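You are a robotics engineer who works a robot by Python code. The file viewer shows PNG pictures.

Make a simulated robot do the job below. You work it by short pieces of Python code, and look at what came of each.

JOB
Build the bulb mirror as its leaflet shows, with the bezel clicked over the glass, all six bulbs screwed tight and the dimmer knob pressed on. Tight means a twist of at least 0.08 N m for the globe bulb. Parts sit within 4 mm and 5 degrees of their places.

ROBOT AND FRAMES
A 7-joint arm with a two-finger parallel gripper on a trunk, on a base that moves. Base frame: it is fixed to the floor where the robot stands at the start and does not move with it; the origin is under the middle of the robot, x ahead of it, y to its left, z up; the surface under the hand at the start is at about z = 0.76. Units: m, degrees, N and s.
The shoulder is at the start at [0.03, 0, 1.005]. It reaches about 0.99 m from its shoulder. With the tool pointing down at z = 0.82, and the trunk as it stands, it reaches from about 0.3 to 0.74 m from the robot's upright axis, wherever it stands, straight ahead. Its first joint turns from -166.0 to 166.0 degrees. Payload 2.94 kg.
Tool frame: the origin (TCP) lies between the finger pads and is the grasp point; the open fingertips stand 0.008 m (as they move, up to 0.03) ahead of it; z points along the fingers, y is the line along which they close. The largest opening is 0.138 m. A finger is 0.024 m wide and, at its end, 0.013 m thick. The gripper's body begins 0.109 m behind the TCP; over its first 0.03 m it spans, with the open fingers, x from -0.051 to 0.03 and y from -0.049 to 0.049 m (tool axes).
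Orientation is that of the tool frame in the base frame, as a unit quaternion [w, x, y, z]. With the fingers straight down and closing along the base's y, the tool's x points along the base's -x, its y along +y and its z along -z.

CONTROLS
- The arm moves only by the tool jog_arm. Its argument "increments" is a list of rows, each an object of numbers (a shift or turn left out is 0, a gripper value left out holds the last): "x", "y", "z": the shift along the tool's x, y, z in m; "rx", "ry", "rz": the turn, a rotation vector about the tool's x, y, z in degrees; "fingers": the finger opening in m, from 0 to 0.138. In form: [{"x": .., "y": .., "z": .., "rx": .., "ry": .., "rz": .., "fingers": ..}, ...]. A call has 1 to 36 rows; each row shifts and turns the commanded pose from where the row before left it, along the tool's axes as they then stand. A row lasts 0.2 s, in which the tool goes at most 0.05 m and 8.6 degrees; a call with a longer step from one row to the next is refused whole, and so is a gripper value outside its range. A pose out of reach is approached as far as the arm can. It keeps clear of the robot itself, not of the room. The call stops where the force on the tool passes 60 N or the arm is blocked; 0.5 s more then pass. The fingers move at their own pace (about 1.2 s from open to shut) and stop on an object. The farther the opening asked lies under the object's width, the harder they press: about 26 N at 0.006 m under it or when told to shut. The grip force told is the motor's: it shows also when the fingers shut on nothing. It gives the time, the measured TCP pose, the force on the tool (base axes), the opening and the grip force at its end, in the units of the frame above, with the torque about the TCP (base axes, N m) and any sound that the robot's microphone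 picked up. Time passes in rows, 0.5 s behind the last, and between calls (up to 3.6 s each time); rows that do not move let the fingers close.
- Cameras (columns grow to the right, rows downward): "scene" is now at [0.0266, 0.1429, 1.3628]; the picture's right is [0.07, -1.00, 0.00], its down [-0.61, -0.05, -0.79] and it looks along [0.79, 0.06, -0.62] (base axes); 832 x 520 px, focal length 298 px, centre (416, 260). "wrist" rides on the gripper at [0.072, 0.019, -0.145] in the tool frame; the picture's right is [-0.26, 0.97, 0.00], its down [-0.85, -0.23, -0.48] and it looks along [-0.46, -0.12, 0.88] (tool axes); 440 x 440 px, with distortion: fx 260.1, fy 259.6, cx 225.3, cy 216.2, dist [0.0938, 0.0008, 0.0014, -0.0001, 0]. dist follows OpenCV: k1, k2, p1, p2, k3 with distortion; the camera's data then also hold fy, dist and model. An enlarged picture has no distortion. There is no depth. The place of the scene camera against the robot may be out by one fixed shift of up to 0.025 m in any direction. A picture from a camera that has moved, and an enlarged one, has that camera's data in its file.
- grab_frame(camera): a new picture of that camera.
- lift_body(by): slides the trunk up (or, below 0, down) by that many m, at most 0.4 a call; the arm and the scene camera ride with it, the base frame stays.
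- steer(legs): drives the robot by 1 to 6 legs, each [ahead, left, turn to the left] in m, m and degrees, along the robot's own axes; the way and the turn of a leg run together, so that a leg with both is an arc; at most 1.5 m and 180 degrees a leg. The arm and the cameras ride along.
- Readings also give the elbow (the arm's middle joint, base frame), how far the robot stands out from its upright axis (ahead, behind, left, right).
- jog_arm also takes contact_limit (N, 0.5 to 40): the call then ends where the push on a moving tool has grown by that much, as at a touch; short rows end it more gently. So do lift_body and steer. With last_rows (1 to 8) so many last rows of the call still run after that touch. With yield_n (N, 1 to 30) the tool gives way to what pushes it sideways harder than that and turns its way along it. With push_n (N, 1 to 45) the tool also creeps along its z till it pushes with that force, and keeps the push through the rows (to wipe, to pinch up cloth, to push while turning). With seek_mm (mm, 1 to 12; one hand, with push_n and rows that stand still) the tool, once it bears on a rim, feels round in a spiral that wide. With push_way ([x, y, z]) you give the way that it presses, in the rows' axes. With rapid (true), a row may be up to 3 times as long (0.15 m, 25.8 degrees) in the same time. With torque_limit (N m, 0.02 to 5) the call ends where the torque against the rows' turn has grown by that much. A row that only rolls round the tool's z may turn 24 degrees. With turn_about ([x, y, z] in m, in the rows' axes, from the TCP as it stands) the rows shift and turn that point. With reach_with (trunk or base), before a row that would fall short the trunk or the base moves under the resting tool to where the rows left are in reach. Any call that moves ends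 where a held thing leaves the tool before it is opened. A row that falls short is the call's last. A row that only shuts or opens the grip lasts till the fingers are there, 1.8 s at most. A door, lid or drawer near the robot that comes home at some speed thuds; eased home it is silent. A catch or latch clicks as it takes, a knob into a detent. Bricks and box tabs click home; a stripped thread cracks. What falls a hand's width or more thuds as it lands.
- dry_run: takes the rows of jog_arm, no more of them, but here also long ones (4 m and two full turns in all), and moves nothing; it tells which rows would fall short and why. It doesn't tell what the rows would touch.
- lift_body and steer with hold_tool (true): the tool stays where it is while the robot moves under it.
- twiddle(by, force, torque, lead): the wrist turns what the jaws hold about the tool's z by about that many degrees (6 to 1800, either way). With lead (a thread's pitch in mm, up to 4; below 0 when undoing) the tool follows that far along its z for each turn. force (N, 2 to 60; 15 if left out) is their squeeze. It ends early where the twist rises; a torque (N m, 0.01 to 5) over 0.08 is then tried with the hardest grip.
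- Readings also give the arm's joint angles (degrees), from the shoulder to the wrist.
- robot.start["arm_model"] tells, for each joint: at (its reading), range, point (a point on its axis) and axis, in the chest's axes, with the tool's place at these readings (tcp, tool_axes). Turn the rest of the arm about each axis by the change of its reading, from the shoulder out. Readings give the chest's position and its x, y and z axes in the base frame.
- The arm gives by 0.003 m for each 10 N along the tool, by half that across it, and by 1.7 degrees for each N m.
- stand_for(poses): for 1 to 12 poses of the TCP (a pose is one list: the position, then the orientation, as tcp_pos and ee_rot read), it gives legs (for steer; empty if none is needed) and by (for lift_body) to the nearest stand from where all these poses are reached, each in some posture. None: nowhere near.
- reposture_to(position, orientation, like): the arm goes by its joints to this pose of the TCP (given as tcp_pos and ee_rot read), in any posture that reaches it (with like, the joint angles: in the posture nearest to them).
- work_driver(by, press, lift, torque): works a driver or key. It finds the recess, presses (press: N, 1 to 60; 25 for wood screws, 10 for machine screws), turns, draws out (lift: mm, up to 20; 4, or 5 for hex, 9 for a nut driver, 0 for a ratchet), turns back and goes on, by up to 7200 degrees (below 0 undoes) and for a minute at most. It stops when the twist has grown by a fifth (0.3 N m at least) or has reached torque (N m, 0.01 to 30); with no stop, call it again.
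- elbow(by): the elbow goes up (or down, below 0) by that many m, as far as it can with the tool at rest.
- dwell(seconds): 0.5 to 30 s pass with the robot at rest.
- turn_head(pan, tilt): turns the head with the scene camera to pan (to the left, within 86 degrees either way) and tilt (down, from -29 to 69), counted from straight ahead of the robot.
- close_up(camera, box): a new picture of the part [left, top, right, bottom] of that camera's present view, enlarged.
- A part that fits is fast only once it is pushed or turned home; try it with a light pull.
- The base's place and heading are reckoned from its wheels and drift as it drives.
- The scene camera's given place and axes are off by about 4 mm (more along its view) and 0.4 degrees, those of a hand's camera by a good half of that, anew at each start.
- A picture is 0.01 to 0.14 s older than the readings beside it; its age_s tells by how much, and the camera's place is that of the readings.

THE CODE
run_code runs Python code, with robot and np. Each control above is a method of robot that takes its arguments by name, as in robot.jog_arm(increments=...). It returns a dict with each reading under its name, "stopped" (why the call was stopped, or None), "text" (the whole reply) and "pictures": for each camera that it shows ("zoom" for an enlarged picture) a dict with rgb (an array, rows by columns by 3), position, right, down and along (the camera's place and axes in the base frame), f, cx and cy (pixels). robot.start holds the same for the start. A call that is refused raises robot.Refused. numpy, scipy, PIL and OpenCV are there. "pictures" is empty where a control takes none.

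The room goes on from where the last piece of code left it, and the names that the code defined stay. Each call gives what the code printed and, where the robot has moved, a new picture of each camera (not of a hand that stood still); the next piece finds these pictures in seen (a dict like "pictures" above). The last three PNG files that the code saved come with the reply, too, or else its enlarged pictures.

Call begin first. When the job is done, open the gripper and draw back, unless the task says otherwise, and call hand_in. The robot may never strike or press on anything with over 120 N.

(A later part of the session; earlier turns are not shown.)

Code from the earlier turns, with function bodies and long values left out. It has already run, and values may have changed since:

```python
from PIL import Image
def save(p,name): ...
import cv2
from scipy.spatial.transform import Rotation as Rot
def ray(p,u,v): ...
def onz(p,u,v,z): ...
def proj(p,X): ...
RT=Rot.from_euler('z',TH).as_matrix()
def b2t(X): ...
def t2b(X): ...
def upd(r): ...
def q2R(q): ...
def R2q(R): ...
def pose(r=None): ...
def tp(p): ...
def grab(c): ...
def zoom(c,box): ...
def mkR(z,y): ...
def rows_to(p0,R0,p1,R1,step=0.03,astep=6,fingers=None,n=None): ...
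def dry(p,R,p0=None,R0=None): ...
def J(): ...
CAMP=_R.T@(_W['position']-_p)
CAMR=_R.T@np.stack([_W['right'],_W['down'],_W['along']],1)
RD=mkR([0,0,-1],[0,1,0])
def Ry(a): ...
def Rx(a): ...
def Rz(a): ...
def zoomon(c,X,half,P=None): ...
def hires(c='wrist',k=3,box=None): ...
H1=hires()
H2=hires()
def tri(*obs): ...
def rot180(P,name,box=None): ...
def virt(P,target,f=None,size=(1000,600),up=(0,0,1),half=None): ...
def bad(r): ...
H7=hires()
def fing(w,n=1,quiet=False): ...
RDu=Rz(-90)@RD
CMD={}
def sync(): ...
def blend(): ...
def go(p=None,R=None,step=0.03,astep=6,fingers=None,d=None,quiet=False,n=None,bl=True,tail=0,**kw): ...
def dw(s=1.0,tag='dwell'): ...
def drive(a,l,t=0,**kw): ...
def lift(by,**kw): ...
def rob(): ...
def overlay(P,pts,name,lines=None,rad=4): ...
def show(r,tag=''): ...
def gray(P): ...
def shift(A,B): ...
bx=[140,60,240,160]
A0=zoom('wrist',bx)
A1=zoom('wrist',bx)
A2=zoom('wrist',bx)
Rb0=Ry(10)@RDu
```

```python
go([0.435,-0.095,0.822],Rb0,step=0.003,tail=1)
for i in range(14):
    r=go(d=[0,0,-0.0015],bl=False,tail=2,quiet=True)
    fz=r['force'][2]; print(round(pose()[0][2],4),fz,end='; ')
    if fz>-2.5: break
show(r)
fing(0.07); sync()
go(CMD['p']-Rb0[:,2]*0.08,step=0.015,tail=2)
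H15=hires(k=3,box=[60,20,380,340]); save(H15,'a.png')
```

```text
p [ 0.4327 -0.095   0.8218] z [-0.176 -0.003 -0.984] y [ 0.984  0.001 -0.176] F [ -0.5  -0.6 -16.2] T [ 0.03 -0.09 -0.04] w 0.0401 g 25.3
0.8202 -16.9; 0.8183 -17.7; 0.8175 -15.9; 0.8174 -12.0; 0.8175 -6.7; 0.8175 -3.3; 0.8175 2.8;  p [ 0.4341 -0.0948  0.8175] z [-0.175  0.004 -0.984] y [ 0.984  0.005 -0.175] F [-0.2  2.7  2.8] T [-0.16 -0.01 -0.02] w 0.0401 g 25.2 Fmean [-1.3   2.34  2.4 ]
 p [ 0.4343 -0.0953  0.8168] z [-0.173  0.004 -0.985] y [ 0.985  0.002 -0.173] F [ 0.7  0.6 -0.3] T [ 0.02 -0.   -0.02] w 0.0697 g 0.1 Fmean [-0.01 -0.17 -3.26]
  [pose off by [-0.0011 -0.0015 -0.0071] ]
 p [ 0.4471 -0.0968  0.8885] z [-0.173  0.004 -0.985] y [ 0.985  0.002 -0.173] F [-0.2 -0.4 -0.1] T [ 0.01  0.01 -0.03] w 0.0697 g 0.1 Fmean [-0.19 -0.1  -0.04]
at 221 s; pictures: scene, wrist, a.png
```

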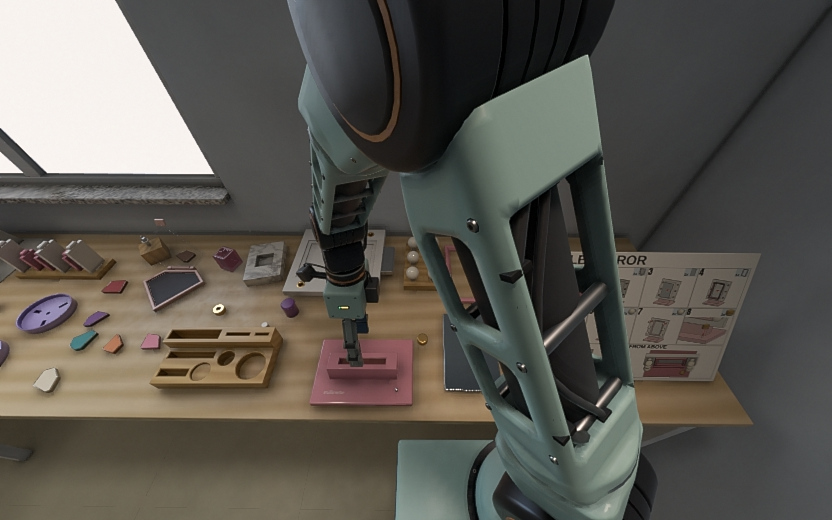

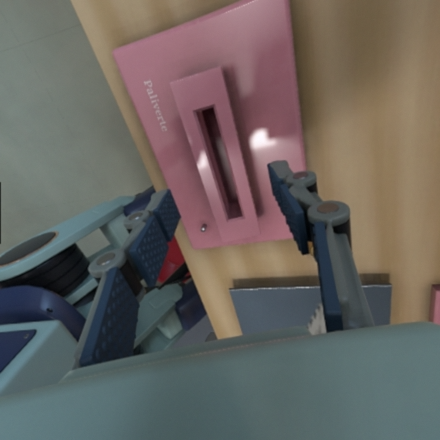

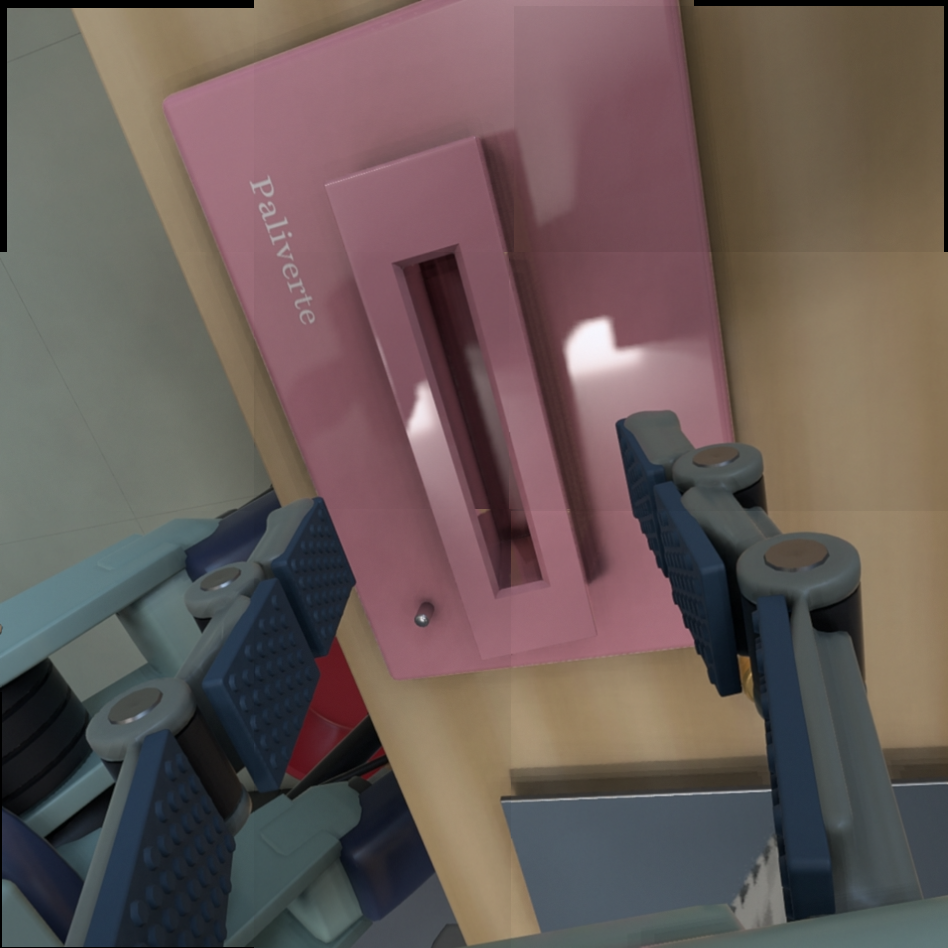

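```python
sync()
go([0.55,-0.25,1.05],Rz(-30)@RD,fingers=0.05)
drive(-0.19,0.50); lift(-0.08); print(rob())
def Rp(al,yaw=0): # closing direction up, camera on the left, pitched down by al
    return Rz(yaw)@mkR([np.cos(np.radians(al)),0,-np.sin(np.radians(al))],[0,0,1])
print(Rp(35))
Rins=mkR([0,-1,0],[-np.cos(np.radians(10)),0,np.sin(np.radians(10))])
def drypath(wps,p0=None,R0=None,nper=4):
    if p0 is None: p0,R0=CMD['p'],CMD['R']
    rows=[]
    for p,R in wps:
        rows+=rows_to(p0,R0,np.array(p,float),R,n=nper); p0,R0=np.array(p,float),R
    return robot.dry_run(increments=rows)['text']
print(drypath([([0.55,0.02,0.92],Rp(60)),([0.60,0.02,0.81],Rp(35)),([0.66,0.02,0.835],Rp(12)),([0.60,0.05,1.0],Rp(12)),([0.47,0.01,1.02],Rins),([0.46,0.01,0.95],Rins)]))
```

```text
p [ 0.5519 -0.2468  1.0525] z [ 0.003  0.001 -1.   ] y [0.5   0.866 0.002] F [ 0.1 -1.  -0.6] T [0.   0.02 0.01] w 0.0496 g 0.2
drive p [0.3678 0.2359 1.0528] z [ 0.004 -0.001 -1.   ] y [0.507 0.862 0.002] F [-0.1 -0.8  0.3] T [-0.01 -0.02  0.01] w 0.0496 g 0.0
joints [-31.3, 3.8, -15.6, 115.7, 1.0, 60.5, 45.6] robot [-0.099, 0.086, 37.4] trunk [-0.329, 0.125] elbow [0.057  0.1526 1.466 ]
lift p [0.3676 0.2364 0.9719] z [ 0.004 -0.001 -1.   ] y [0.507 0.862 0.002] F [ 0.2 -0.3  0. ] T [-0.03  0.01  0.  ] w 0.0496 g 0.1
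joints [-30.7, 3.7, -15.1, 115.7, 1.0, 60.5, 45.5] robot [-0.0991, 0.0861, 37.4] trunk [-0.249, 0.205] elbow [0.0549 0.1524 1.3834]
(array([-0.026 ,  0.1287]), np.float64(-0.20000000000000284))
[[ 0.      0.5736  0.8192]
 [ 1.      0.      0.    ]
 [ 0.      0.8192 -0.5736]]
every row is in reach
at 230 s; pictures: scene, wrist
```

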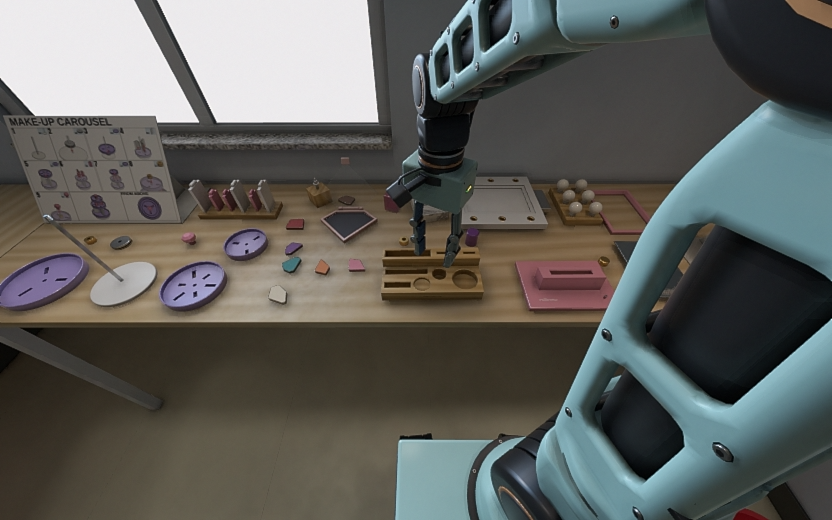

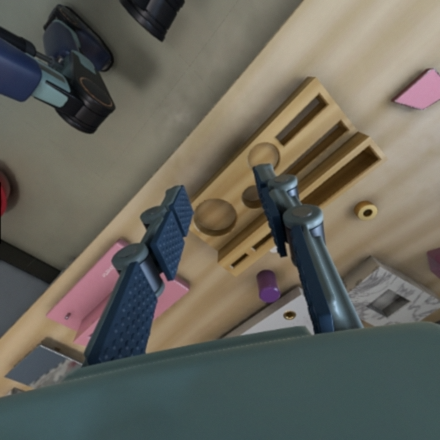

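```python
go([0.39,-0.07,0.89],Rz(-20)@RD,fingers=0.138,tail=4)
H16=hires(k=4,box=[90,90,360,270]); save(H16,'a.png')
go([0.445,-0.03,0.87],Rz(-100)@Ry(-10)@RD,tail=2)
H17=hires(k=4,box=[130,100,320,320]); save(H17,'b.png')
```

```text
p [ 0.3896 -0.0721  0.891 ] z [-0.003 -0.005 -1.   ] y [ 0.344  0.939 -0.006] F [ 0.4 -0.5 -1. ] T [-0.04 -0.02  0.03] w 0.1381 g 0.1 Fmean [ 0.38 -0.44 -0.2 ]
 p [ 0.4455 -0.0306  0.8701] z [-0.029 -0.173 -0.984] y [ 0.985 -0.175  0.002] F [ 0.2 -0.1 -0.3] T [ 0.03 -0.02 -0.02] w 0.1381 g 0.0 Fmean [0.36 0.06 0.61]
at 237 s; pictures: scene, wrist, a.png, b.png
```

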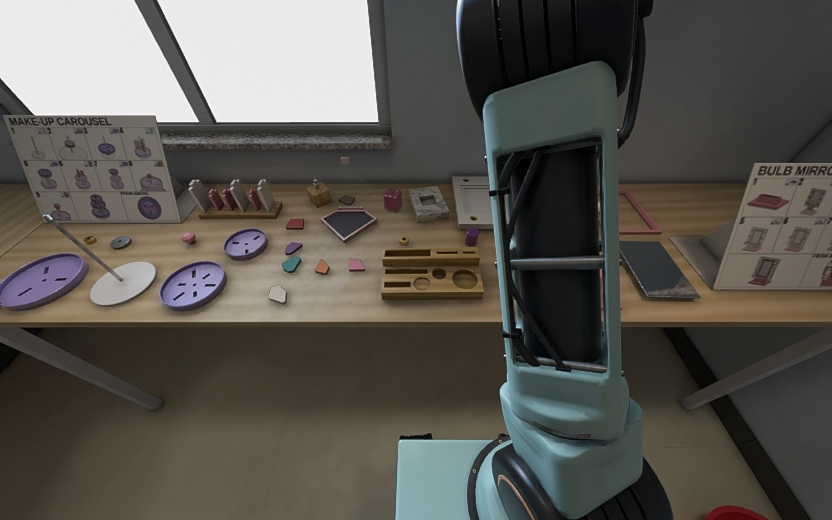

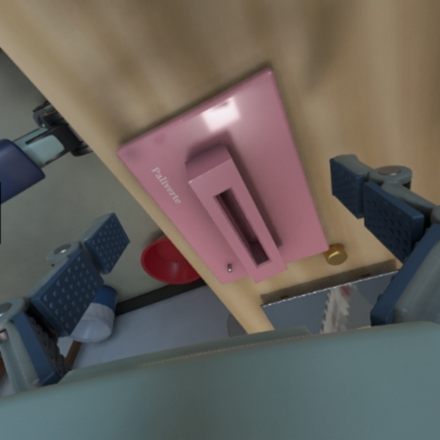

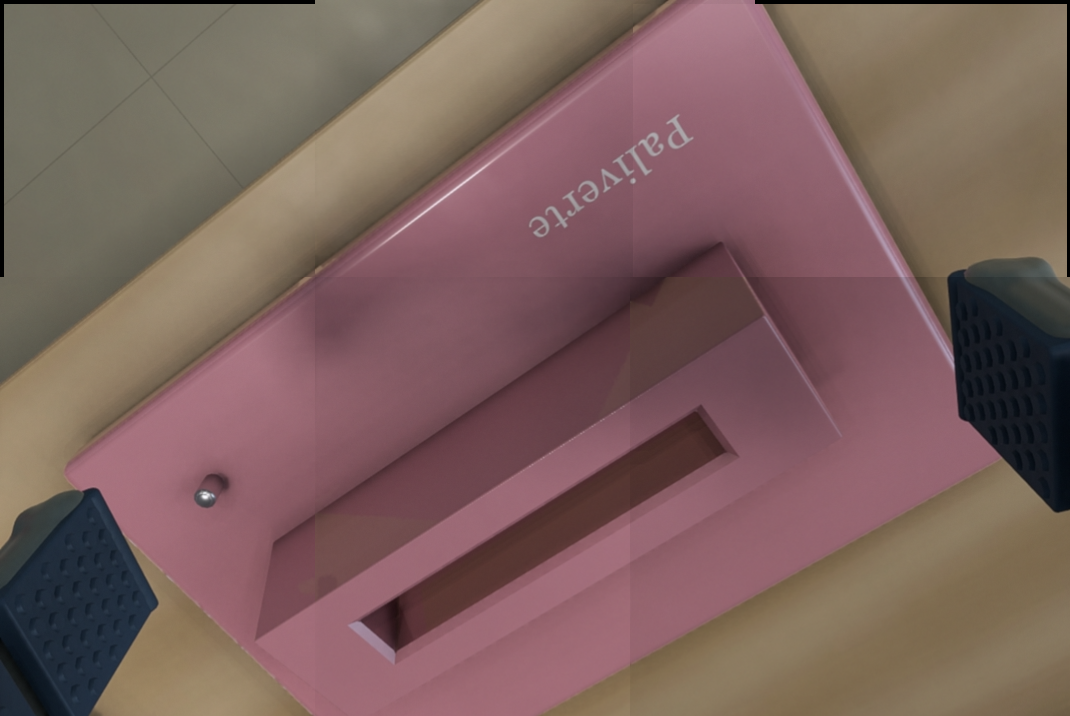

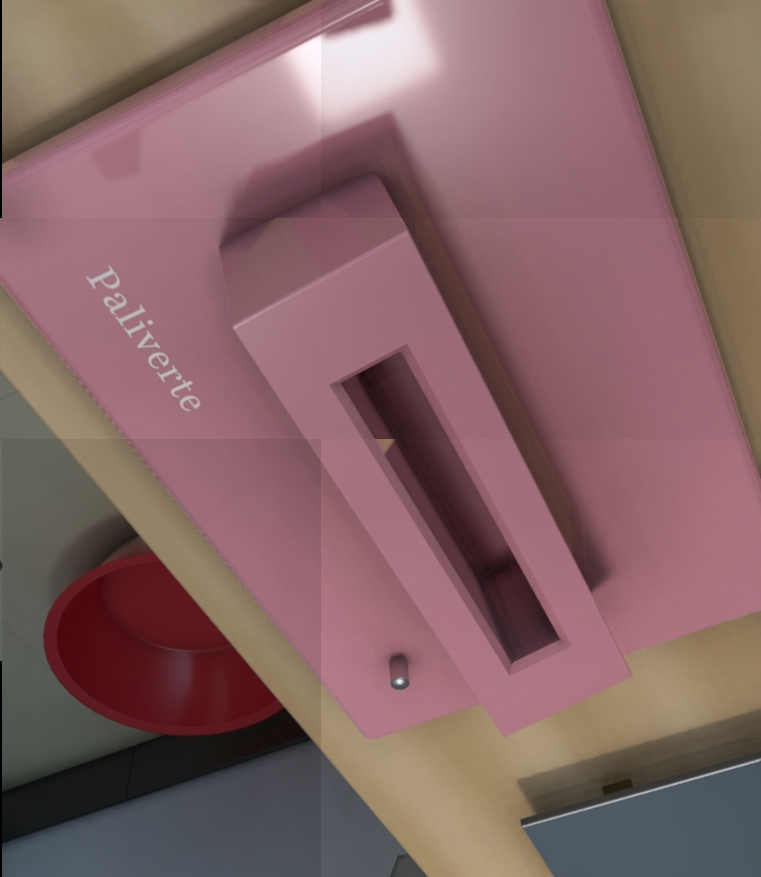

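```python
BQ={}
for n,(a,b) in dict(so_nl=((700,404),(330,385)),so_fl=((739,456),(408,344)),so_nr=((348,624),(510,676)),so_fr=((394,665),(572,644)),si_fl=((725,452),(402,351)),si_fr=((396,651),(560,640)),si_nr=((361,620),(511,664)),
   t_nl=((765,316),(233,327)),t_fl=((842,436),(409,231)),t_nr=((255,640),(503,737)),b_nl=((723,241),(220,247)),shaft=((205,497),(400,681))).items():
    X,e=tri((H16,a),(H17,b)); print(n,X,round(e*1000,1)); BQ[n]=X
slot=np.mean([BQ[k] for k in ('so_nl','so_fl','so_nr','so_fr')],0); print(slot)
go([0.52,0.01,0.92],Rp(60),fingers=0.05)
go([0.585,0.01,0.835],Rp(38),tail=2); J()
H18=hires(k=3); save(virt(H18,[0.65,0.0,0.78],half=0.17,size=(1200,700)),'a.png')
```

```text
so_nl [ 0.4277 -0.0532  0.8141] 1.6
so_fl [ 0.446  -0.0531  0.8111] 1.4
so_nr [ 0.428  -0.1589  0.8145] 1.1
so_fr [ 0.4465 -0.1593  0.8109] 1.4
si_fl [ 0.4439 -0.0553  0.8093] 1.6
si_fr [ 0.4439 -0.1567  0.8102] 1.1
si_nr [ 0.4296 -0.1561  0.8131] 1.2
t_nl [ 0.4173 -0.0307  0.8161] 1.6
t_fl [ 0.4566 -0.0306  0.8091] 1.4
t_nr [ 0.4173 -0.1807  0.8161] 1.1
b_nl [ 0.4109 -0.0303  0.7752] 1.3
shaft [ 0.387  -0.182   0.7826] 1.4
[ 0.4371 -0.1061  0.8127]
 p [0.5217 0.0094 0.9205] z [ 0.497  0.002 -0.868] y [0.868 0.002 0.497] F [ 1.  -0.5 -0.7] T [ 0.01  0.02 -0.02] w 0.05 g 0.1
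 p [0.5853 0.0121 0.8336] z [ 0.788  0.001 -0.616] y [0.616 0.004 0.788] F [-1.1 -0.1  0.2] T [ 0.02 -0.01  0.01] w 0.05 g 0.1 Fmean [ 0.76 -0.46 -0.27]
joints [0.0, 34.5, -20.4, 125.2, 144.4, 37.0, -61.9] robot [-0.0991, 0.086, 37.4] trunk [-0.249, 0.205] elbow [0.232  0.1196 1.3057]
at 240 s; pictures: scene, wrist, a.png
```

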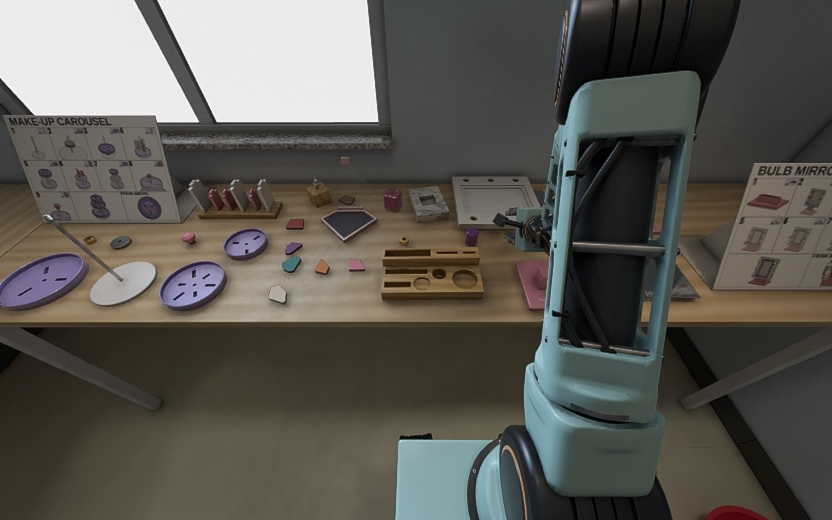

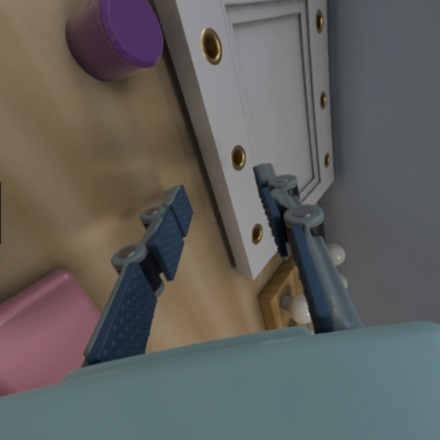

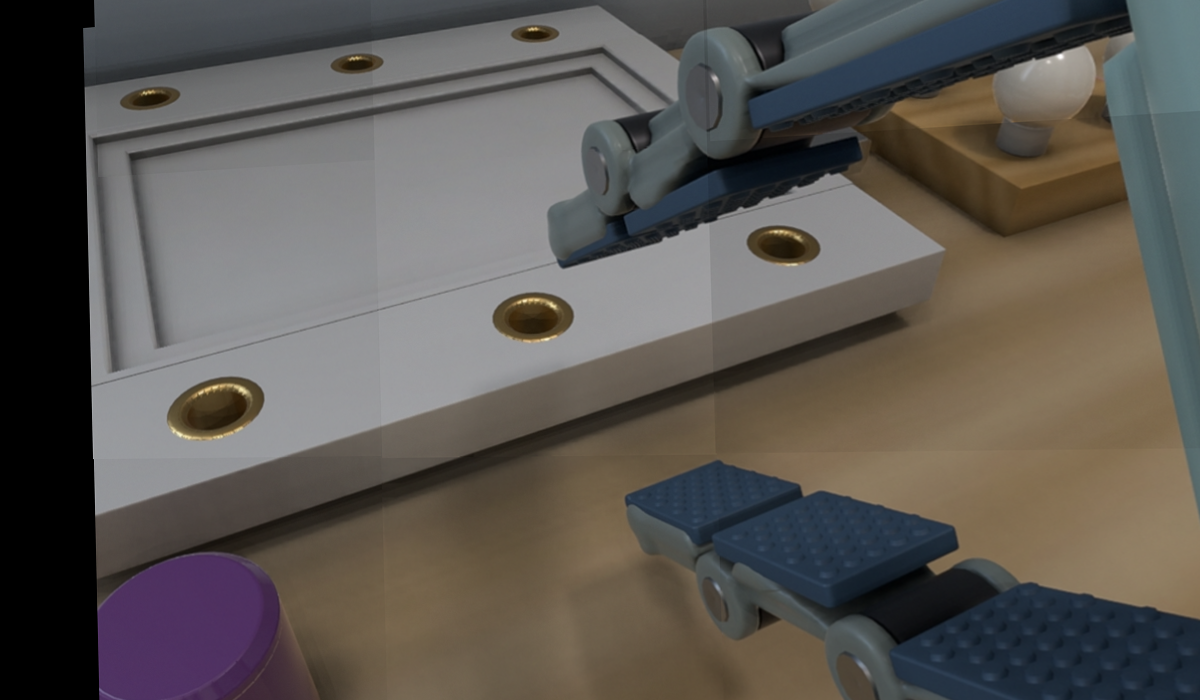

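```python
def ortho(P,O,ex,ey,hx,hy,res):
    xs,ys=np.meshgrid(np.arange(-hx,hx,res),np.arange(-hy,hy,res))
    X=np.asarray(O)+xs.reshape(-1,1)*np.asarray(ex)+ys.reshape(-1,1)*np.asarray(ey)
    uv=proj(P,X).astype(np.float32)
    return cv2.remap(np.asarray(P['rgb']).astype(np.uint8),uv[:,0].reshape(xs.shape),uv[:,1].reshape(xs.shape),cv2.INTER_LINEAR)
def circfit(pts):
    A=np.c_[2*pts,np.ones(len(pts))]; s=np.linalg.lstsq(A,(pts**2).sum(1),rcond=None)[0]
    return s[:2],np.sqrt(s[2]+s[0]**2+s[1]**2)
def find_socket(P0,X,ex,ey,h=0.02,res=0.0001,cam='wrist'):
    uv=proj(P0,X)[0]; Hh,Ww=P0['rgb'].shape[:2]
    dist=np.linalg.norm(X-P0['position']); hb=max(Hh/12,1.3*h/dist*P0['f'])
    if (X-P0['position'])@P0['along']<0.05 or not(14<uv[0]<Ww-14 and 14<uv[1]<(315 if cam=='wrist' else Hh-14)): return None
    x0=np.clip(uv[0]-hb,0,Ww-2*hb); y0=np.clip(uv[1]-hb,0,Hh-2*hb)
    Z=zoom(cam,[x0,y0,x0+2*hb,y0+2*hb])
    im=ortho(Z,X,ex,ey,h,h,res); f=cv2.GaussianBlur(im.astype(np.float32),(0,0),1.5)
    s=(f[...,0]-f[...,2])/(f[...,0]+f[...,2]+10)
    m=(s>0.13).astype(np.uint8); m=cv2.morphologyEx(m,cv2.MORPH_CLOSE,np.ones((15,15),np.uint8))
    cs,_=cv2.findContours(m,cv2.RETR_EXTERNAL,cv2.CHAIN_APPROX_NONE)
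    best=None
    for c in cs:
        if len(c)<200: continue
        pts=c[:,0].astype(float); cc,rr=circfit(pts)
        for it in range(5):
            e=np.linalg.norm(pts-cc,axis=1)-rr; keep=(e>-max(2.0,0.7*e.std()))
            cc,rr=circfit(pts[keep])
        e=np.linalg.norm(pts-cc,axis=1)-rr; q=np.mean(np.abs(e)<4)
        if 0.0095<rr*res<0.013 and q>0.75 and (best is None or q>best[2]): best=(cc,rr,q)
    if best is None: return dict(ok=False,im=im)
    cc,rr,q=best; Xm=X+(cc[0]*res-h)*np.asarray(ex)+(cc[1]*res-h)*np.asarray(ey)
    cv2.circle(im,tuple(np.round(cc).astype(int)),int(rr),(0,255,0),1)
    d=Xm-Z['position']; dc=np.array([d@Z['right'],d@Z['down'],d@Z['along']])
    return dict(ok=True,X=Xm,r=rr*res,q=q,im=im,xy=dc[:2]/dc[2],cam=(Z['position'],np.stack([Z['right'],Z['down'],Z['along']],1)))
off=np.array([0.0,-0.008,0])
SOCK=[np.array(x)+off for x in ([0.6633,-0.0709,0.791],[0.6645,0.014,0.791],[0.666,0.0995,0.791],[0.8651,-0.072,0.791],[0.8661,0.0131,0.791],[0.8679,0.0989,0.791])]
OBS=[]
def observe():
    P0=grab('wrist'); out=[]; ims=[]
    for i,X in enumerate(SOCK):
        o=find_socket(P0,X,[1,0,0],[0,1,0])
        if o is not None:
            ims.append(cv2.resize(o['im'],(130,130)))
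            if o['ok']: out.append((i,o)); 
    OBS.append(dict(tool=pose(),filt=(CMD['p'].copy(),CMD['R'].copy()),pts=out))
    print([(i,((o['X']-SOCK[i])*1000)[:2].round(1).tolist(),round(o['r']*1000,1)) for i,o in out])
    return ims
ims=observe(); Image.fromarray(np.hstack(ims)).save('a.png')
```

```text
[(0, [-4.2, 11.7], np.float64(11.0)), (1, [-5.0, 10.1], np.float64(11.1)), (2, [-6.1, 8.1], np.float64(11.1)), (3, [-6.7, 12.2], np.float64(10.6)), (4, [-6.9, 10.6], np.float64(10.7))]
at 240 s; pictures: a.png
```

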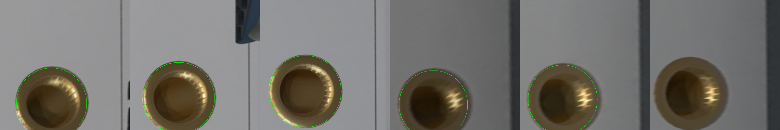

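```python
SOCK=[x+np.array([-0.006,0.010,0]) for x in SOCK]; OBS=[]
go([0.56,0.01,0.90],Rp(45),quiet=True); go(fingers=0.138,tail=5,quiet=True)
def view_pose(R,tgt,dist,px=(215,170)):
    W=dict(f=260,cx=225,cy=216)
    dc=np.array([(px[0]-225)/260,(px[1]-216)/260,1]); dc/=np.linalg.norm(dc)
    d=R@CAMR@dc
    return np.array(tgt)-dist*d-R@CAMP
views=[(Rp(45,15),[0.72,0.01,0.79],0.30),(Rp(65,20),[0.70,0.01,0.79],0.27),(Ry(-25)@Rz(-50)@RD,[0.72,0.01,0.79],0.30),(Ry(-15)@RD,[0.74,0.01,0.79],0.32),(RD,[0.68,0.01,0.79],0.26),
       (Ry(-10)@Rz(50)@RD,[0.70,0.01,0.79],0.28),(Ry(-15)@Rz(95)@RD,[0.70,0.01,0.79],0.30),(Ry(-35)@Rz(90)@RD,[0.70,0.01,0.79],0.32),(Ry(-30)@RD,[0.70,0.01,0.79],0.33)]
allims=[]
for R,t,dist in views:
    p=view_pose(R,t,dist); p[2]=max(p[2],0.875)
    txt=dry(p,R,CMD['p'],CMD['R'])
    if 'every row' not in txt: print('skip',p,txt[:150]); continue
    go(p,R,quiet=True,tail=2); print(p.round(3),end=' '); allims+=observe()
J()
```

```text
[0.633 0.003 0.899] [(0, [5.4, -0.0], np.float64(11.2)), (1, [4.3, -0.8], np.float64(11.2)), (2, [3.0, -2.0], np.float64(11.2)), (3, [4.2, 0.9], np.float64(11.1)), (4, [3.5, 0.1], np.float64(11.1)), (5, [2.1, -1.3], np.float64(11.1))]
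[0.665 0.005 0.895] [(0, [4.4, 0.5], np.float64(11.2)), (1, [3.3, 0.1], np.float64(11.3)), (2, [1.9, -0.6], np.float64(11.3)), (3, [4.0, 1.4], np.float64(11.2)), (5, [2.2, 0.0], np.float64(11.3))]
[0.664 0.033 0.916] [(0, [4.7, -0.3], np.float64(11.2)), (1, [3.6, -1.1], np.float64(11.2)), (2, [2.2, -2.3], np.float64(11.2)), (3, [3.2, 0.9], np.float64(11.1)), (4, [2.6, -0.1], np.float64(11.1)), (5, [1.1, -1.5], np.float64(11.2))]
[0.678 0.029 0.936] [(0, [5.1, -3.9], np.float64(11.3)), (1, [4.1, -4.0], np.float64(11.3)), (2, [2.9, -4.5], np.float64(11.3)), (3, [4.9, -3.1], np.float64(11.2)), (4, [4.3, -3.5], np.float64(11.2)), (5, [3.0, -4.2], np.float64(11.3))]
[0.676 0.022 0.89 ] [(0, [5.4, -1.5], np.float64(11.2)), (1, [4.2, -1.9], np.float64(11.2)), (2, [2.8, -2.6], np.float64(11.3)), (3, [3.8, -0.1], np.float64(11.1)), (4, [3.1, -0.9], np.float64(11.2)), (5, [1.6, -2.2], np.float64(11.2))]
[0.662 0.011 0.904] [(0, [8.3, -4.2], np.float64(11.4)), (1, [7.1, -4.1], np.float64(11.3)), (2, [5.6, -4.5], np.float64(11.3)), (4, [6.4, -3.6], np.float64(11.2)), (5, [4.7, -4.6], np.float64(11.2))]
[ 0.65  -0.008  0.919] [(0, [10.0, -2.7], np.float64(11.3)), (1, [8.8, -2.7], np.float64(11.3)), (2, [7.2, -3.3], np.float64(11.2)), (3, [9.6, -1.6], np.float64(11.3)), (4, [8.6, -2.0], np.float64(11.3))]
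[ 0.594 -0.012  0.908] [(0, [10.1, -2.3], np.float64(11.3)), (1, [9.2, -1.8], np.float64(11.3)), (2, [7.9, -1.8], np.float64(11.2)), (3, [10.1, -1.6], np.float64(11.2)), (4, [9.5, -1.5], np.float64(11.2)), (5, [8.0, -2.0], np.float64(11.0))]
[0.595 0.03  0.922] [(0, [6.0, -2.7], np.float64(11.1)), (1, [5.0, -3.1], np.float64(11.2)), (2, [3.7, -3.8], np.float64(11.2)), (3, [4.5, -1.3], np.float64(10.9)), (4, [4.0, -2.0], np.float64(11.0)), (5, [2.6, -3.2], np.float64(11.0))]
joints [-6.0, 24.4, -22.6, 105.5, 36.7, 26.2, -42.1] robot [-0.0991, 0.0861, 37.4] trunk [-0.249, 0.205] elbow [0.1807 0.1364 1.3445]
at 261 s; pictures: scene, wrist, 546_zoom.png, 547_zoom.png, 548_zoom.png
```

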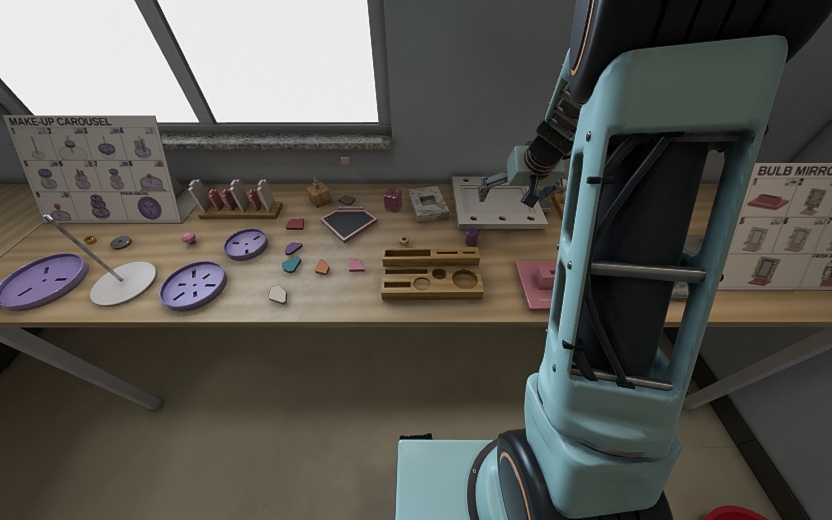

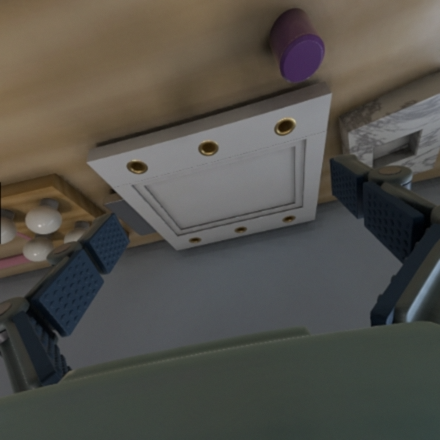

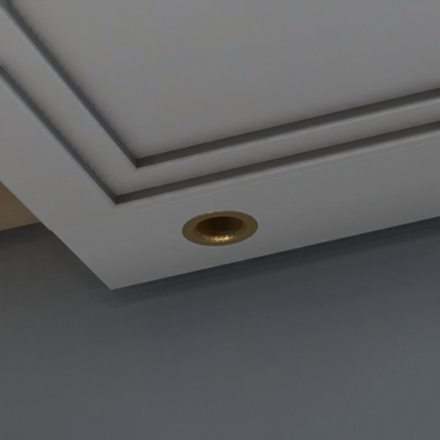

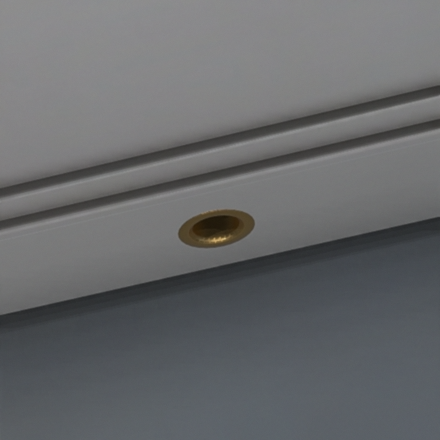

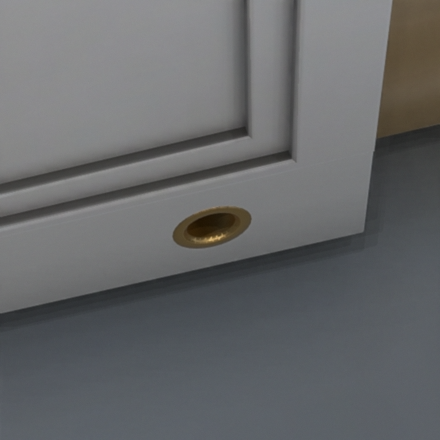

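```python
from scipy.optimize import least_squares
for o in OBS:
    p,R=o['tool']; cp,cR=o['pts'][0][1]['cam']
    print((R.T@(cp-p)*1000).round(1), np.degrees(Rot.from_matrix(CAMR.T@R.T@cR).as_rotvec()).round(2), ((o['filt'][0]-p)*1000).round(1), np.degrees(Rot.from_matrix(R.T@o['filt'][1]).as_rotvec()).round(2))
def rvm(v): return Rot.from_rotvec(v).as_matrix()
CAMR=Rot.from_matrix(CAMR).as_matrix()
def ba(OBS,key='tool'):
    n=len(OBS)
    def model(x):
        c=x[6:9]; Rf=Rz(x[9]); a,b=x[10],x[11]
        return [c+Rf@np.array([sx*a,sy*b,0]) for sx in (-1,1) for sy in (-1,0,1)]
    def f(x):
        S=model(x); res=[x[:3]/0.0025,x[3:6]/np.radians(0.3)]
        for k,o in enumerate(OBS):
            e=x[12+6*k:18+6*k]; p,R=o[key]; p=p+e[:3]; R=R@rvm(e[3:])
            cp=p+R@(CAMP+x[:3]); cR=R@rvm(x[3:6])@CAMR
            res+= [e[:3]/0.0007,e[3:]/np.radians(0.17)]
            for i,ob in o['pts']:
                d=cR.T@(S[i]-cp); res.append((d[:2]/d[2]-ob['xy'])/0.0006)
        return np.concatenate(res)
    x0=np.zeros(12+6*n); x0[6:12]=[0.765,0.02,0.791,0,0.101,0.085]
    s=least_squares(f,x0,x_scale=np.r_[[.001]*9,0.1,[.001]*2,[.001]*6*n]); C=np.linalg.inv(s.jac.T@s.jac)
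    print('cost',2*s.cost,len(s.fun)-len(s.x)); print('dpos mm',(s.x[:3]*1000).round(2),'+-',(np.sqrt(np.diag(C))[:3]*1000).round(2),'drot',np.degrees(s.x[3:6]).round(2),'+-',np.degrees(np.sqrt(np.diag(C))[3:6]).round(2)); print(s.x[6:12],np.sqrt(np.diag(C))[6:12])
    e=s.x[12:].reshape(-1,6); print((e[:,:3].std(0)*1000).round(2),np.degrees(e[:,3:].std(0)).round(2))
    return s.x
x1=ba(OBS); x2=ba(OBS,'filt')
```

```text
[  70.5   20.7 -144.8] [-0.12  0.    0.08] [-0.3  0.3  0.5] [-0.05 -0.05 -0.  ]
[  72.1   19.6 -146.2] [0.22 0.03 0.16] [0.4 0.8 0.5] [-0.19 -0.06 -0.05]
[  70.8   18.5 -144.2] [0.16 0.04 0.12] [ 0.1 -0.5 -0.9] [-0.05  0.05  0.14]
[  73.1   17.6 -146.3] [0.01 0.18 0.11] [-0.5 -0.7  0. ] [ 0.   -0.05 -0.05]
[  70.7   20.1 -145.2] [0.19 0.01 0.06] [0.5 0.5 0. ] [0.05 0.11 0.05]
[  71.8   18.3 -145.1] [0.22 0.15 0.13] [ 0.  -0.4 -0.3] [-0.25  0.16 -0.15]
[  72.8   19.4 -144.1] [-0.02  0.11  0.03] [-0.   0.1  0.4] [-0.13  0.03  0.04]
[  72.2   19.2 -144.5] [-0.04 -0.04  0.06] [ 1.2 -0.4 -0.3] [-0.02  0.18 -0.04]
[  70.5   18.5 -144.9] [-0.02  0.05  0.1 ] [-0.2 -1.   0.9] [-0.06  0.08  0.  ]
cost 12.705144312204744 96
dpos mm [-0.54  3.04 -0.31] +- [0.66 0.51 1.88] drot [ 0.05 -0.08 -0.06] +- [0.07 0.07 0.14]
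[0.7664 0.0154 0.7901 0.0444 0.1019 0.0857] [0.0008 0.0004 0.001  0.1409 0.0007 0.0006]
[0.34 0.3  0.37] [0.06 0.05 0.05]
cost 16.193015168862182 96
dpos mm [-0.99  3.37  0.2 ] +- [0.66 0.51 1.88] drot [ 0.13 -0.13  0.02] +- [0.07 0.07 0.14]
[ 0.7661  0.0152  0.7908 -0.0362  0.1015  0.0854] [0.0008 0.0004 0.001  0.1409 0.0007 0.0006]
[0.38 0.38 0.3 ] [0.06 0.07 0.07]
at 261 s; pictures: none, as the robot has not moved
```

```python
NOMP=np.array([0.0718,0.0191,-0.145]); NOMR=rvm(np.radians([0.06,0.06,0.095]))
NOMR=CAMR@NOMR
CP=np.array([0.0715,0.0226,-0.1458]); CR=rvm(np.radians([0.09,-0.10,-0.02]))@CAMR
def toolcam(P):
    Q=dict(P); Q.update(position=CP,right=CR[:,0],down=CR[:,1],along=CR[:,2]); return Q
def onplane(P,u,v,O,n):
    o,d=ray(P,u,v); n=np.asarray(n,float); return o+d*((np.asarray(O)-o)@n)/(d@n)
T1=toolcam(H1)
for uv,y in (((963,466),0.069),((970,574),0.069),((316,629),-0.069),((360,716),-0.069)): print(onplane(T1,*uv,[0,y,0],[0,1,0]), onplane(T1,*uv,[0,0,0.008],[0,0,1]))
def fixcam(P):
    # best tool pose: filtered command mixed with the picture's own pose
    Rc=np.stack([P['right'],P['down'],P['along']],1); Rt=Rot.from_matrix(Rc@NOMR.T).as_matrix(); pt=P['position']-Rt@NOMP
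    p,R=CMD['p'],CMD['R']
    if np.linalg.norm(pt-p)>0.0035 or np.degrees(Rot.from_matrix(R.T@Rt).magnitude())>0.8: p,R=pose(); g=0.5
    else: g=0.35
    p=p+g*(pt-p); R=R@rvm(g*Rot.from_matrix(R.T@Rt).as_rotvec())
    Q=dict(P); C=R@CR; Q.update(position=p+R@CP,right=C[:,0],down=C[:,1],along=C[:,2],tool=(p,R)); return Q
def refix(P):
    Rc=np.stack([P['right'],P['down'],P['along']],1); Rt=Rot.from_matrix(Rc@NOMR.T).as_matrix(); pt=P['position']-Rt@NOMP
    p,R=P['tool']; p=p+0.5*(pt-p); R=R@rvm(0.5*Rot.from_matrix(R.T@Rt).as_rotvec())
    Q=dict(P); C=R@CR; Q.update(position=p+R@CP,right=C[:,0],down=C[:,1],along=C[:,2],tool=(p,R)); return Q
F16,F17=refix(H16),refix(H17)
for n,(a,b) in dict(so_nl=((700,404),(330,385)),so_fl=((739,456),(408,344)),so_nr=((348,624),(510,676)),so_fr=((394,665),(572,644)),si_fl=((725,452),(402,351)),si_fr=((396,651),(560,640)),si_nr=((361,620),(511,664)),
   t_nl=((765,316),(233,327)),t_fl=((842,436),(409,231)),t_nr=((255,640),(503,737)),b_nl=((723,241),(220,247)),shaft=((205,497),(400,681))).items():
    X,e=tri((F16,a),(F17,b)); print(n,X,round(e*1000,1)); BQ[n]=X
slot=np.mean([BQ[k] for k in ('so_nl','so_fl','so_nr','so_fr')],0); print(slot)
_grab,_zoom=grab,zoom
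def grab(c): 
    P=_grab(c); return fixcam(P) if c=='wrist' else P
def zoom(c,box):
    P=_zoom(c,box); return fixcam(P) if c=='wrist' else P
```

```text
[0.0134 0.069  0.0042] [0.0119 0.0702 0.008 ]
[-0.0106  0.069   0.0055] [-0.012   0.0698  0.008 ]
[ 0.012  -0.069   0.0077] [ 0.0119 -0.0692  0.008 ]
[-0.0111 -0.069   0.0069] [-0.0117 -0.0697  0.008 ]
so_nl [ 0.4295 -0.0518  0.8161] 0.3
so_fl [ 0.4478 -0.0516  0.8131] 0.4
so_nr [ 0.4302 -0.1573  0.8163] 0.3
so_fr [ 0.4487 -0.1576  0.8128] 0.0
si_fl [ 0.4457 -0.0538  0.8114] 0.2
si_fr [ 0.4461 -0.155   0.8121] 0.3
si_nr [ 0.4318 -0.1546  0.8149] 0.3
t_nl [ 0.419  -0.0294  0.8179] 0.4
t_fl [ 0.4582 -0.0292  0.8112] 0.4
t_nr [ 0.4196 -0.1793  0.8177] 0.3
b_nl [ 0.4125 -0.0292  0.7773] 0.6
shaft [ 0.3892 -0.1808  0.7844] 0.2
[ 0.439  -0.1046  0.8146]
at 261 s; pictures: none, as the robot has not moved
```

```python
F1,F2,F7=refix(H1),refix(H2),refix(H7)
FP={}
for n,(a,b) in dict(nb=((380,413),(701,353)),nb_low=((392,397),(696,332)),fb=((579,856),(545,851)),ft=((1075,757),(1012,914)),sn1=((512,441),(808,456)),sf1=((647,809),(646,833)),sf2=((810,775),(810,857)),sf3=((982,741),(961,878)),
 onb=((482,517),(717,509)),ofb=((590,780),(613,791)),oft=((1030,689),(1028,853)),inb=((516,528),(736,535)),ifb=((606,755),(642,772)),ift=((1002,670),(1018,831)),tg=((388,598),(537,535)),traylow=((280,498),(473,356))).items():
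    X,e=tri((F1,a),(F2,b)); FP[n]=X; print(n,X,round(e*1000,1))
go([0.66,-0.06,0.88],Ry(-12)@Rz(25)@RD,tail=2)
H19=hires(k=5,box=[100,60,330,300]); save(H19,'a.png')
```

```text
nb [ 0.6406 -0.112   0.7908] 0.1
nb_low [ 0.6402 -0.112   0.7719] 0.1
fb [ 0.89   -0.1133  0.7918] 0.6
ft [0.8918 0.1471 0.7913] 0.7
sn1 [ 0.6636 -0.0679  0.7918] 0.0
sf1 [ 0.8662 -0.0688  0.7917] 0.7
sf2 [0.8666 0.0164 0.7917] 0.4
sf3 [0.8677 0.102  0.7912] 0.8
onb [ 0.6901 -0.0907  0.7912] 0.2
ofb [ 0.8392 -0.0913  0.7918] 0.1
oft [0.8409 0.1252 0.7914] 1.0
inb [ 0.6998 -0.08    0.7883] 0.1
ifb [ 0.8296 -0.0802  0.7867] 0.3
ift [0.829  0.1138 0.7881] 0.6
tg [ 0.7197 -0.1481  0.7823] 0.5
traylow [ 0.6691 -0.1804  0.7631] 0.2
 p [ 0.6611 -0.0594  0.8784] z [ 0.202 -0.    -0.979] y [-0.413  0.907 -0.086] F [-0.3  0.5  0.2] T [-0.02  0.    0.03] w 0.1378 g 0.0 Fmean [-0.02 -0.22  0.02]
at 263 s; pictures: scene, wrist, a.png
```

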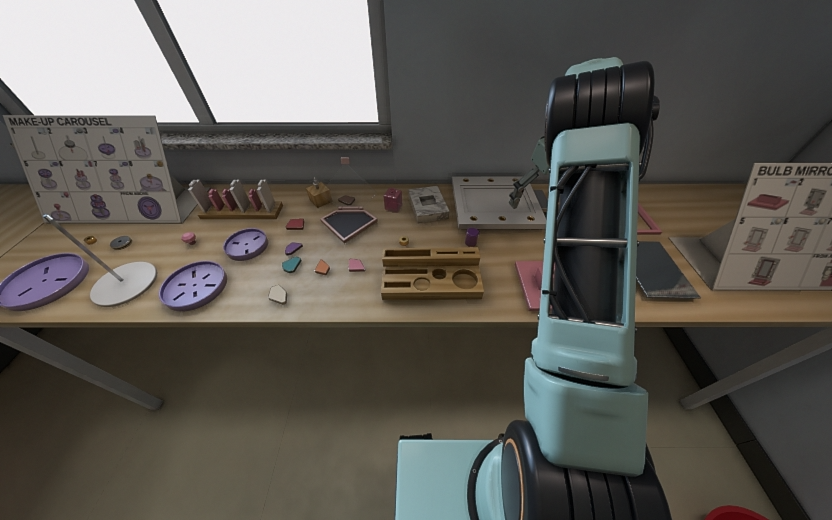

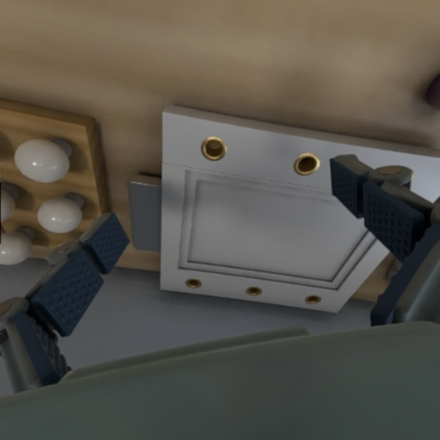

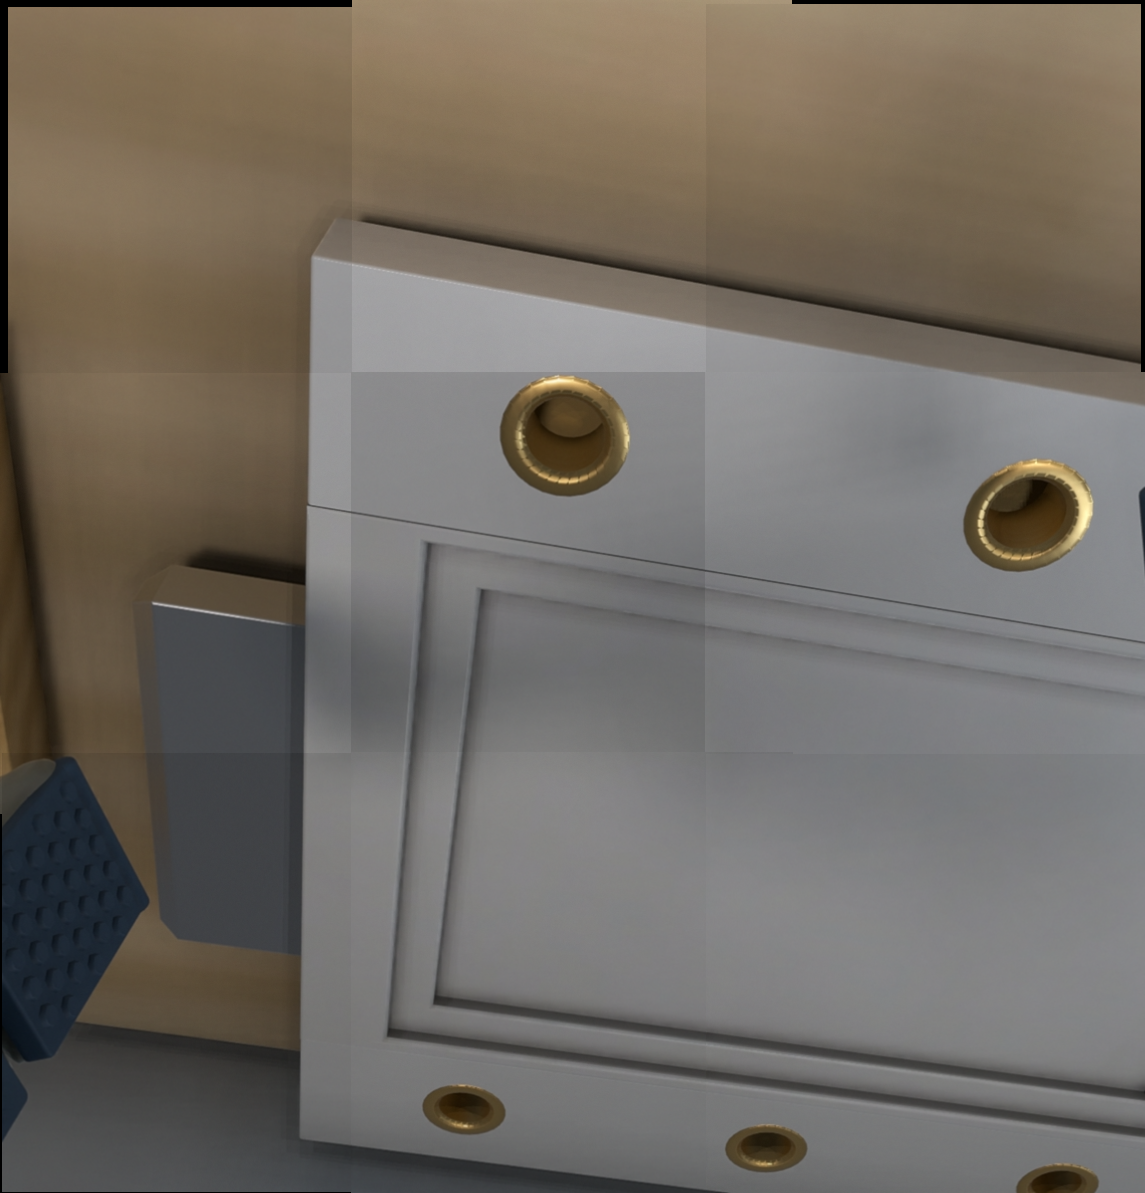

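```python
zf=0.791
for n,uv,z in (('nb',(312,257),zf),('fb',(300,1139),zf),('onb',(423,541),zf),('ofb',(386,1037),zf),('inb',(477,587),zf-0.003),('ifb',(432,1005),zf-0.003),('s1',(565,435),zf),('s2',(1028,515),zf),('s4',(464,1109),zf),
  ('tg_n',(153,603),zf-0.0035),('tg_n2',(305,626),zf-0.0035),('tg_f',(178,938),zf-0.0035),('tg_tip',(135,600),zf-0.006),('tg_tipf',(160,918),zf-0.006)):
    print(n,onz(H19,*uv,z))
nb=onz(H19,312,257,zf); print('low',onplane(H19,336,219,nb,[1,0,0]))
print('tongue side',onplane(H19,153,603,[0.7662-0.05,0,0],[1,0,0]),onplane(H19,175,564,[0.7662-0.05,0,0],[1,0,0]))
for uv in ((600,1062),(700,1075)): pass
im=ortho(H19,[0.83,-0.085,zf],[0,-1,0],[-1,0,0],0.02,0.02,0.00005); Image.fromarray(im).save('a.png')
im=ortho(H19,[0.664,-0.070,zf],[0,-1,0],[-1,0,0],0.015,0.015,0.00005); Image.fromarray(im).save('b.png'); print(H19['position'])
```

```text
nb [ 0.6404 -0.1149  0.791 ]
fb [ 0.8928 -0.1147  0.791 ]
onb [ 0.69   -0.0933  0.791 ]
ofb [ 0.8409 -0.0927  0.791 ]
inb [ 0.7002 -0.0825  0.788 ]
ifb [ 0.829  -0.0819  0.788 ]
s1 [ 0.6638 -0.0699  0.791 ]
s2 [0.6638 0.0156 0.791 ]
s4 [ 0.8681 -0.0697  0.791 ]
tg_n [ 0.7166 -0.1463  0.7875]
tg_n2 [ 0.7164 -0.116   0.7875]
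tg_f [ 0.8172 -0.1464  0.7875]
tg_tip [ 0.7184 -0.1508  0.785 ]
tg_tipf [ 0.8135 -0.1514  0.785 ]
low [ 0.6404 -0.1149  0.7718]
tongue side [ 0.7162 -0.1461  0.7881] [ 0.7162 -0.1461  0.7732]
[ 0.5578 -0.0694  1.0069]
at 263 s; pictures: a.png, b.png
```

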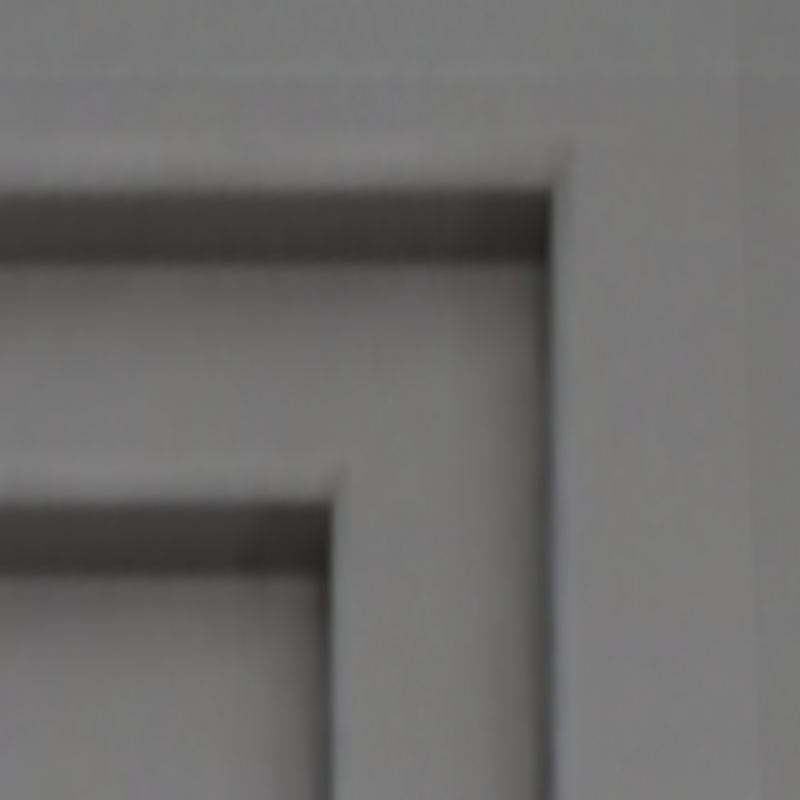

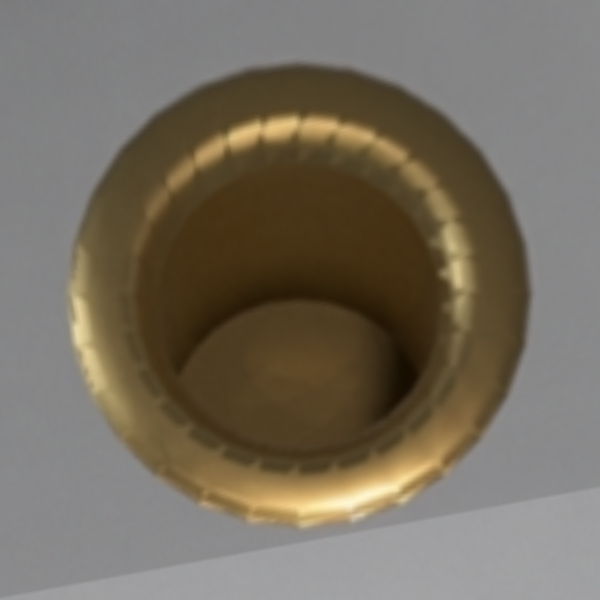

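```python
go([0.57,0.022,0.90],Rp(45),fingers=0.05)
go([0.612,0.022,0.82],Rp(30),step=0.015,tail=1); J()
r=go([0.612,0.022,0.795],Rp(30),step=0.001,contact_limit=2.0)
ztouch=pose()[0][2]
print(drypath([([0.63,0.022,0.82],Rp(30)),([0.62,0.022,0.85],Rp(12)),([0.67,0.022,0.84],Rp(12)),([0.62,0.06,1.0],Rp(12)),([0.48,0.0,1.02],Rins),([0.46,0.0,0.95],Rins)]))
def sideview(name,tgt=None,half=0.045,size=(900,600),k=5):
    P=grab('wrist'); tgt=CMD['p']+CMD['R']@np.array([0,-0.02,0.03]) if tgt is None else np.array(tgt)
    uv=proj(P,tgt)[0]; h=half*1.25/np.linalg.norm(tgt-P['position'])*260
    b=[max(0,uv[0]-h),max(0,uv[1]-h),min(440,uv[0]+h),min(440,uv[1]+h)]
    Hh=hires(k=k,box=b); V=virt(Hh,tgt,half=half,size=size); save(V,name); return V
V=sideview('a.png')
```

```text
p [0.5702 0.0213 0.8984] z [ 0.709 -0.005 -0.706] y [0.706 0.004 0.709] F [-0.2 -1.   0.5] T [-0.    0.03  0.  ] w 0.0492 g 0.1
 p [0.6121 0.0222 0.8208] z [ 0.863  0.003 -0.505] y [0.505 0.001 0.863] F [-0.1  0.5  0.4] T [-0.01 -0.02  0.  ] w 0.0492 g 0.1
joints [-3.8, 42.4, -22.8, 123.6, 154.2, 49.5, -65.8] robot [-0.0991, 0.0861, 37.4] trunk [-0.249, 0.205] elbow [0.2683 0.135  1.2729]
 p [0.6125 0.0221 0.8062] z [ 0.863  0.003 -0.505] y [0.505 0.001 0.863] F [0.9 0.  0.9] T [-0.01  0.03  0.  ] w 0.0492 g 0.1 stopped in row 18: the force on the tool changed by as much as was asked
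would fall short: row 17, 18, 19, 20, 21, 22, 23, 24 (row 17: joint 5 at its end (1 is at the shoulder); short by 0.036 m and 28.0 degrees; another posture of the arm reaches the last pose; with reach_with the robot looks for a place from which the rows are in reach)
at 273 s; pictures: scene, wrist, a.png
```

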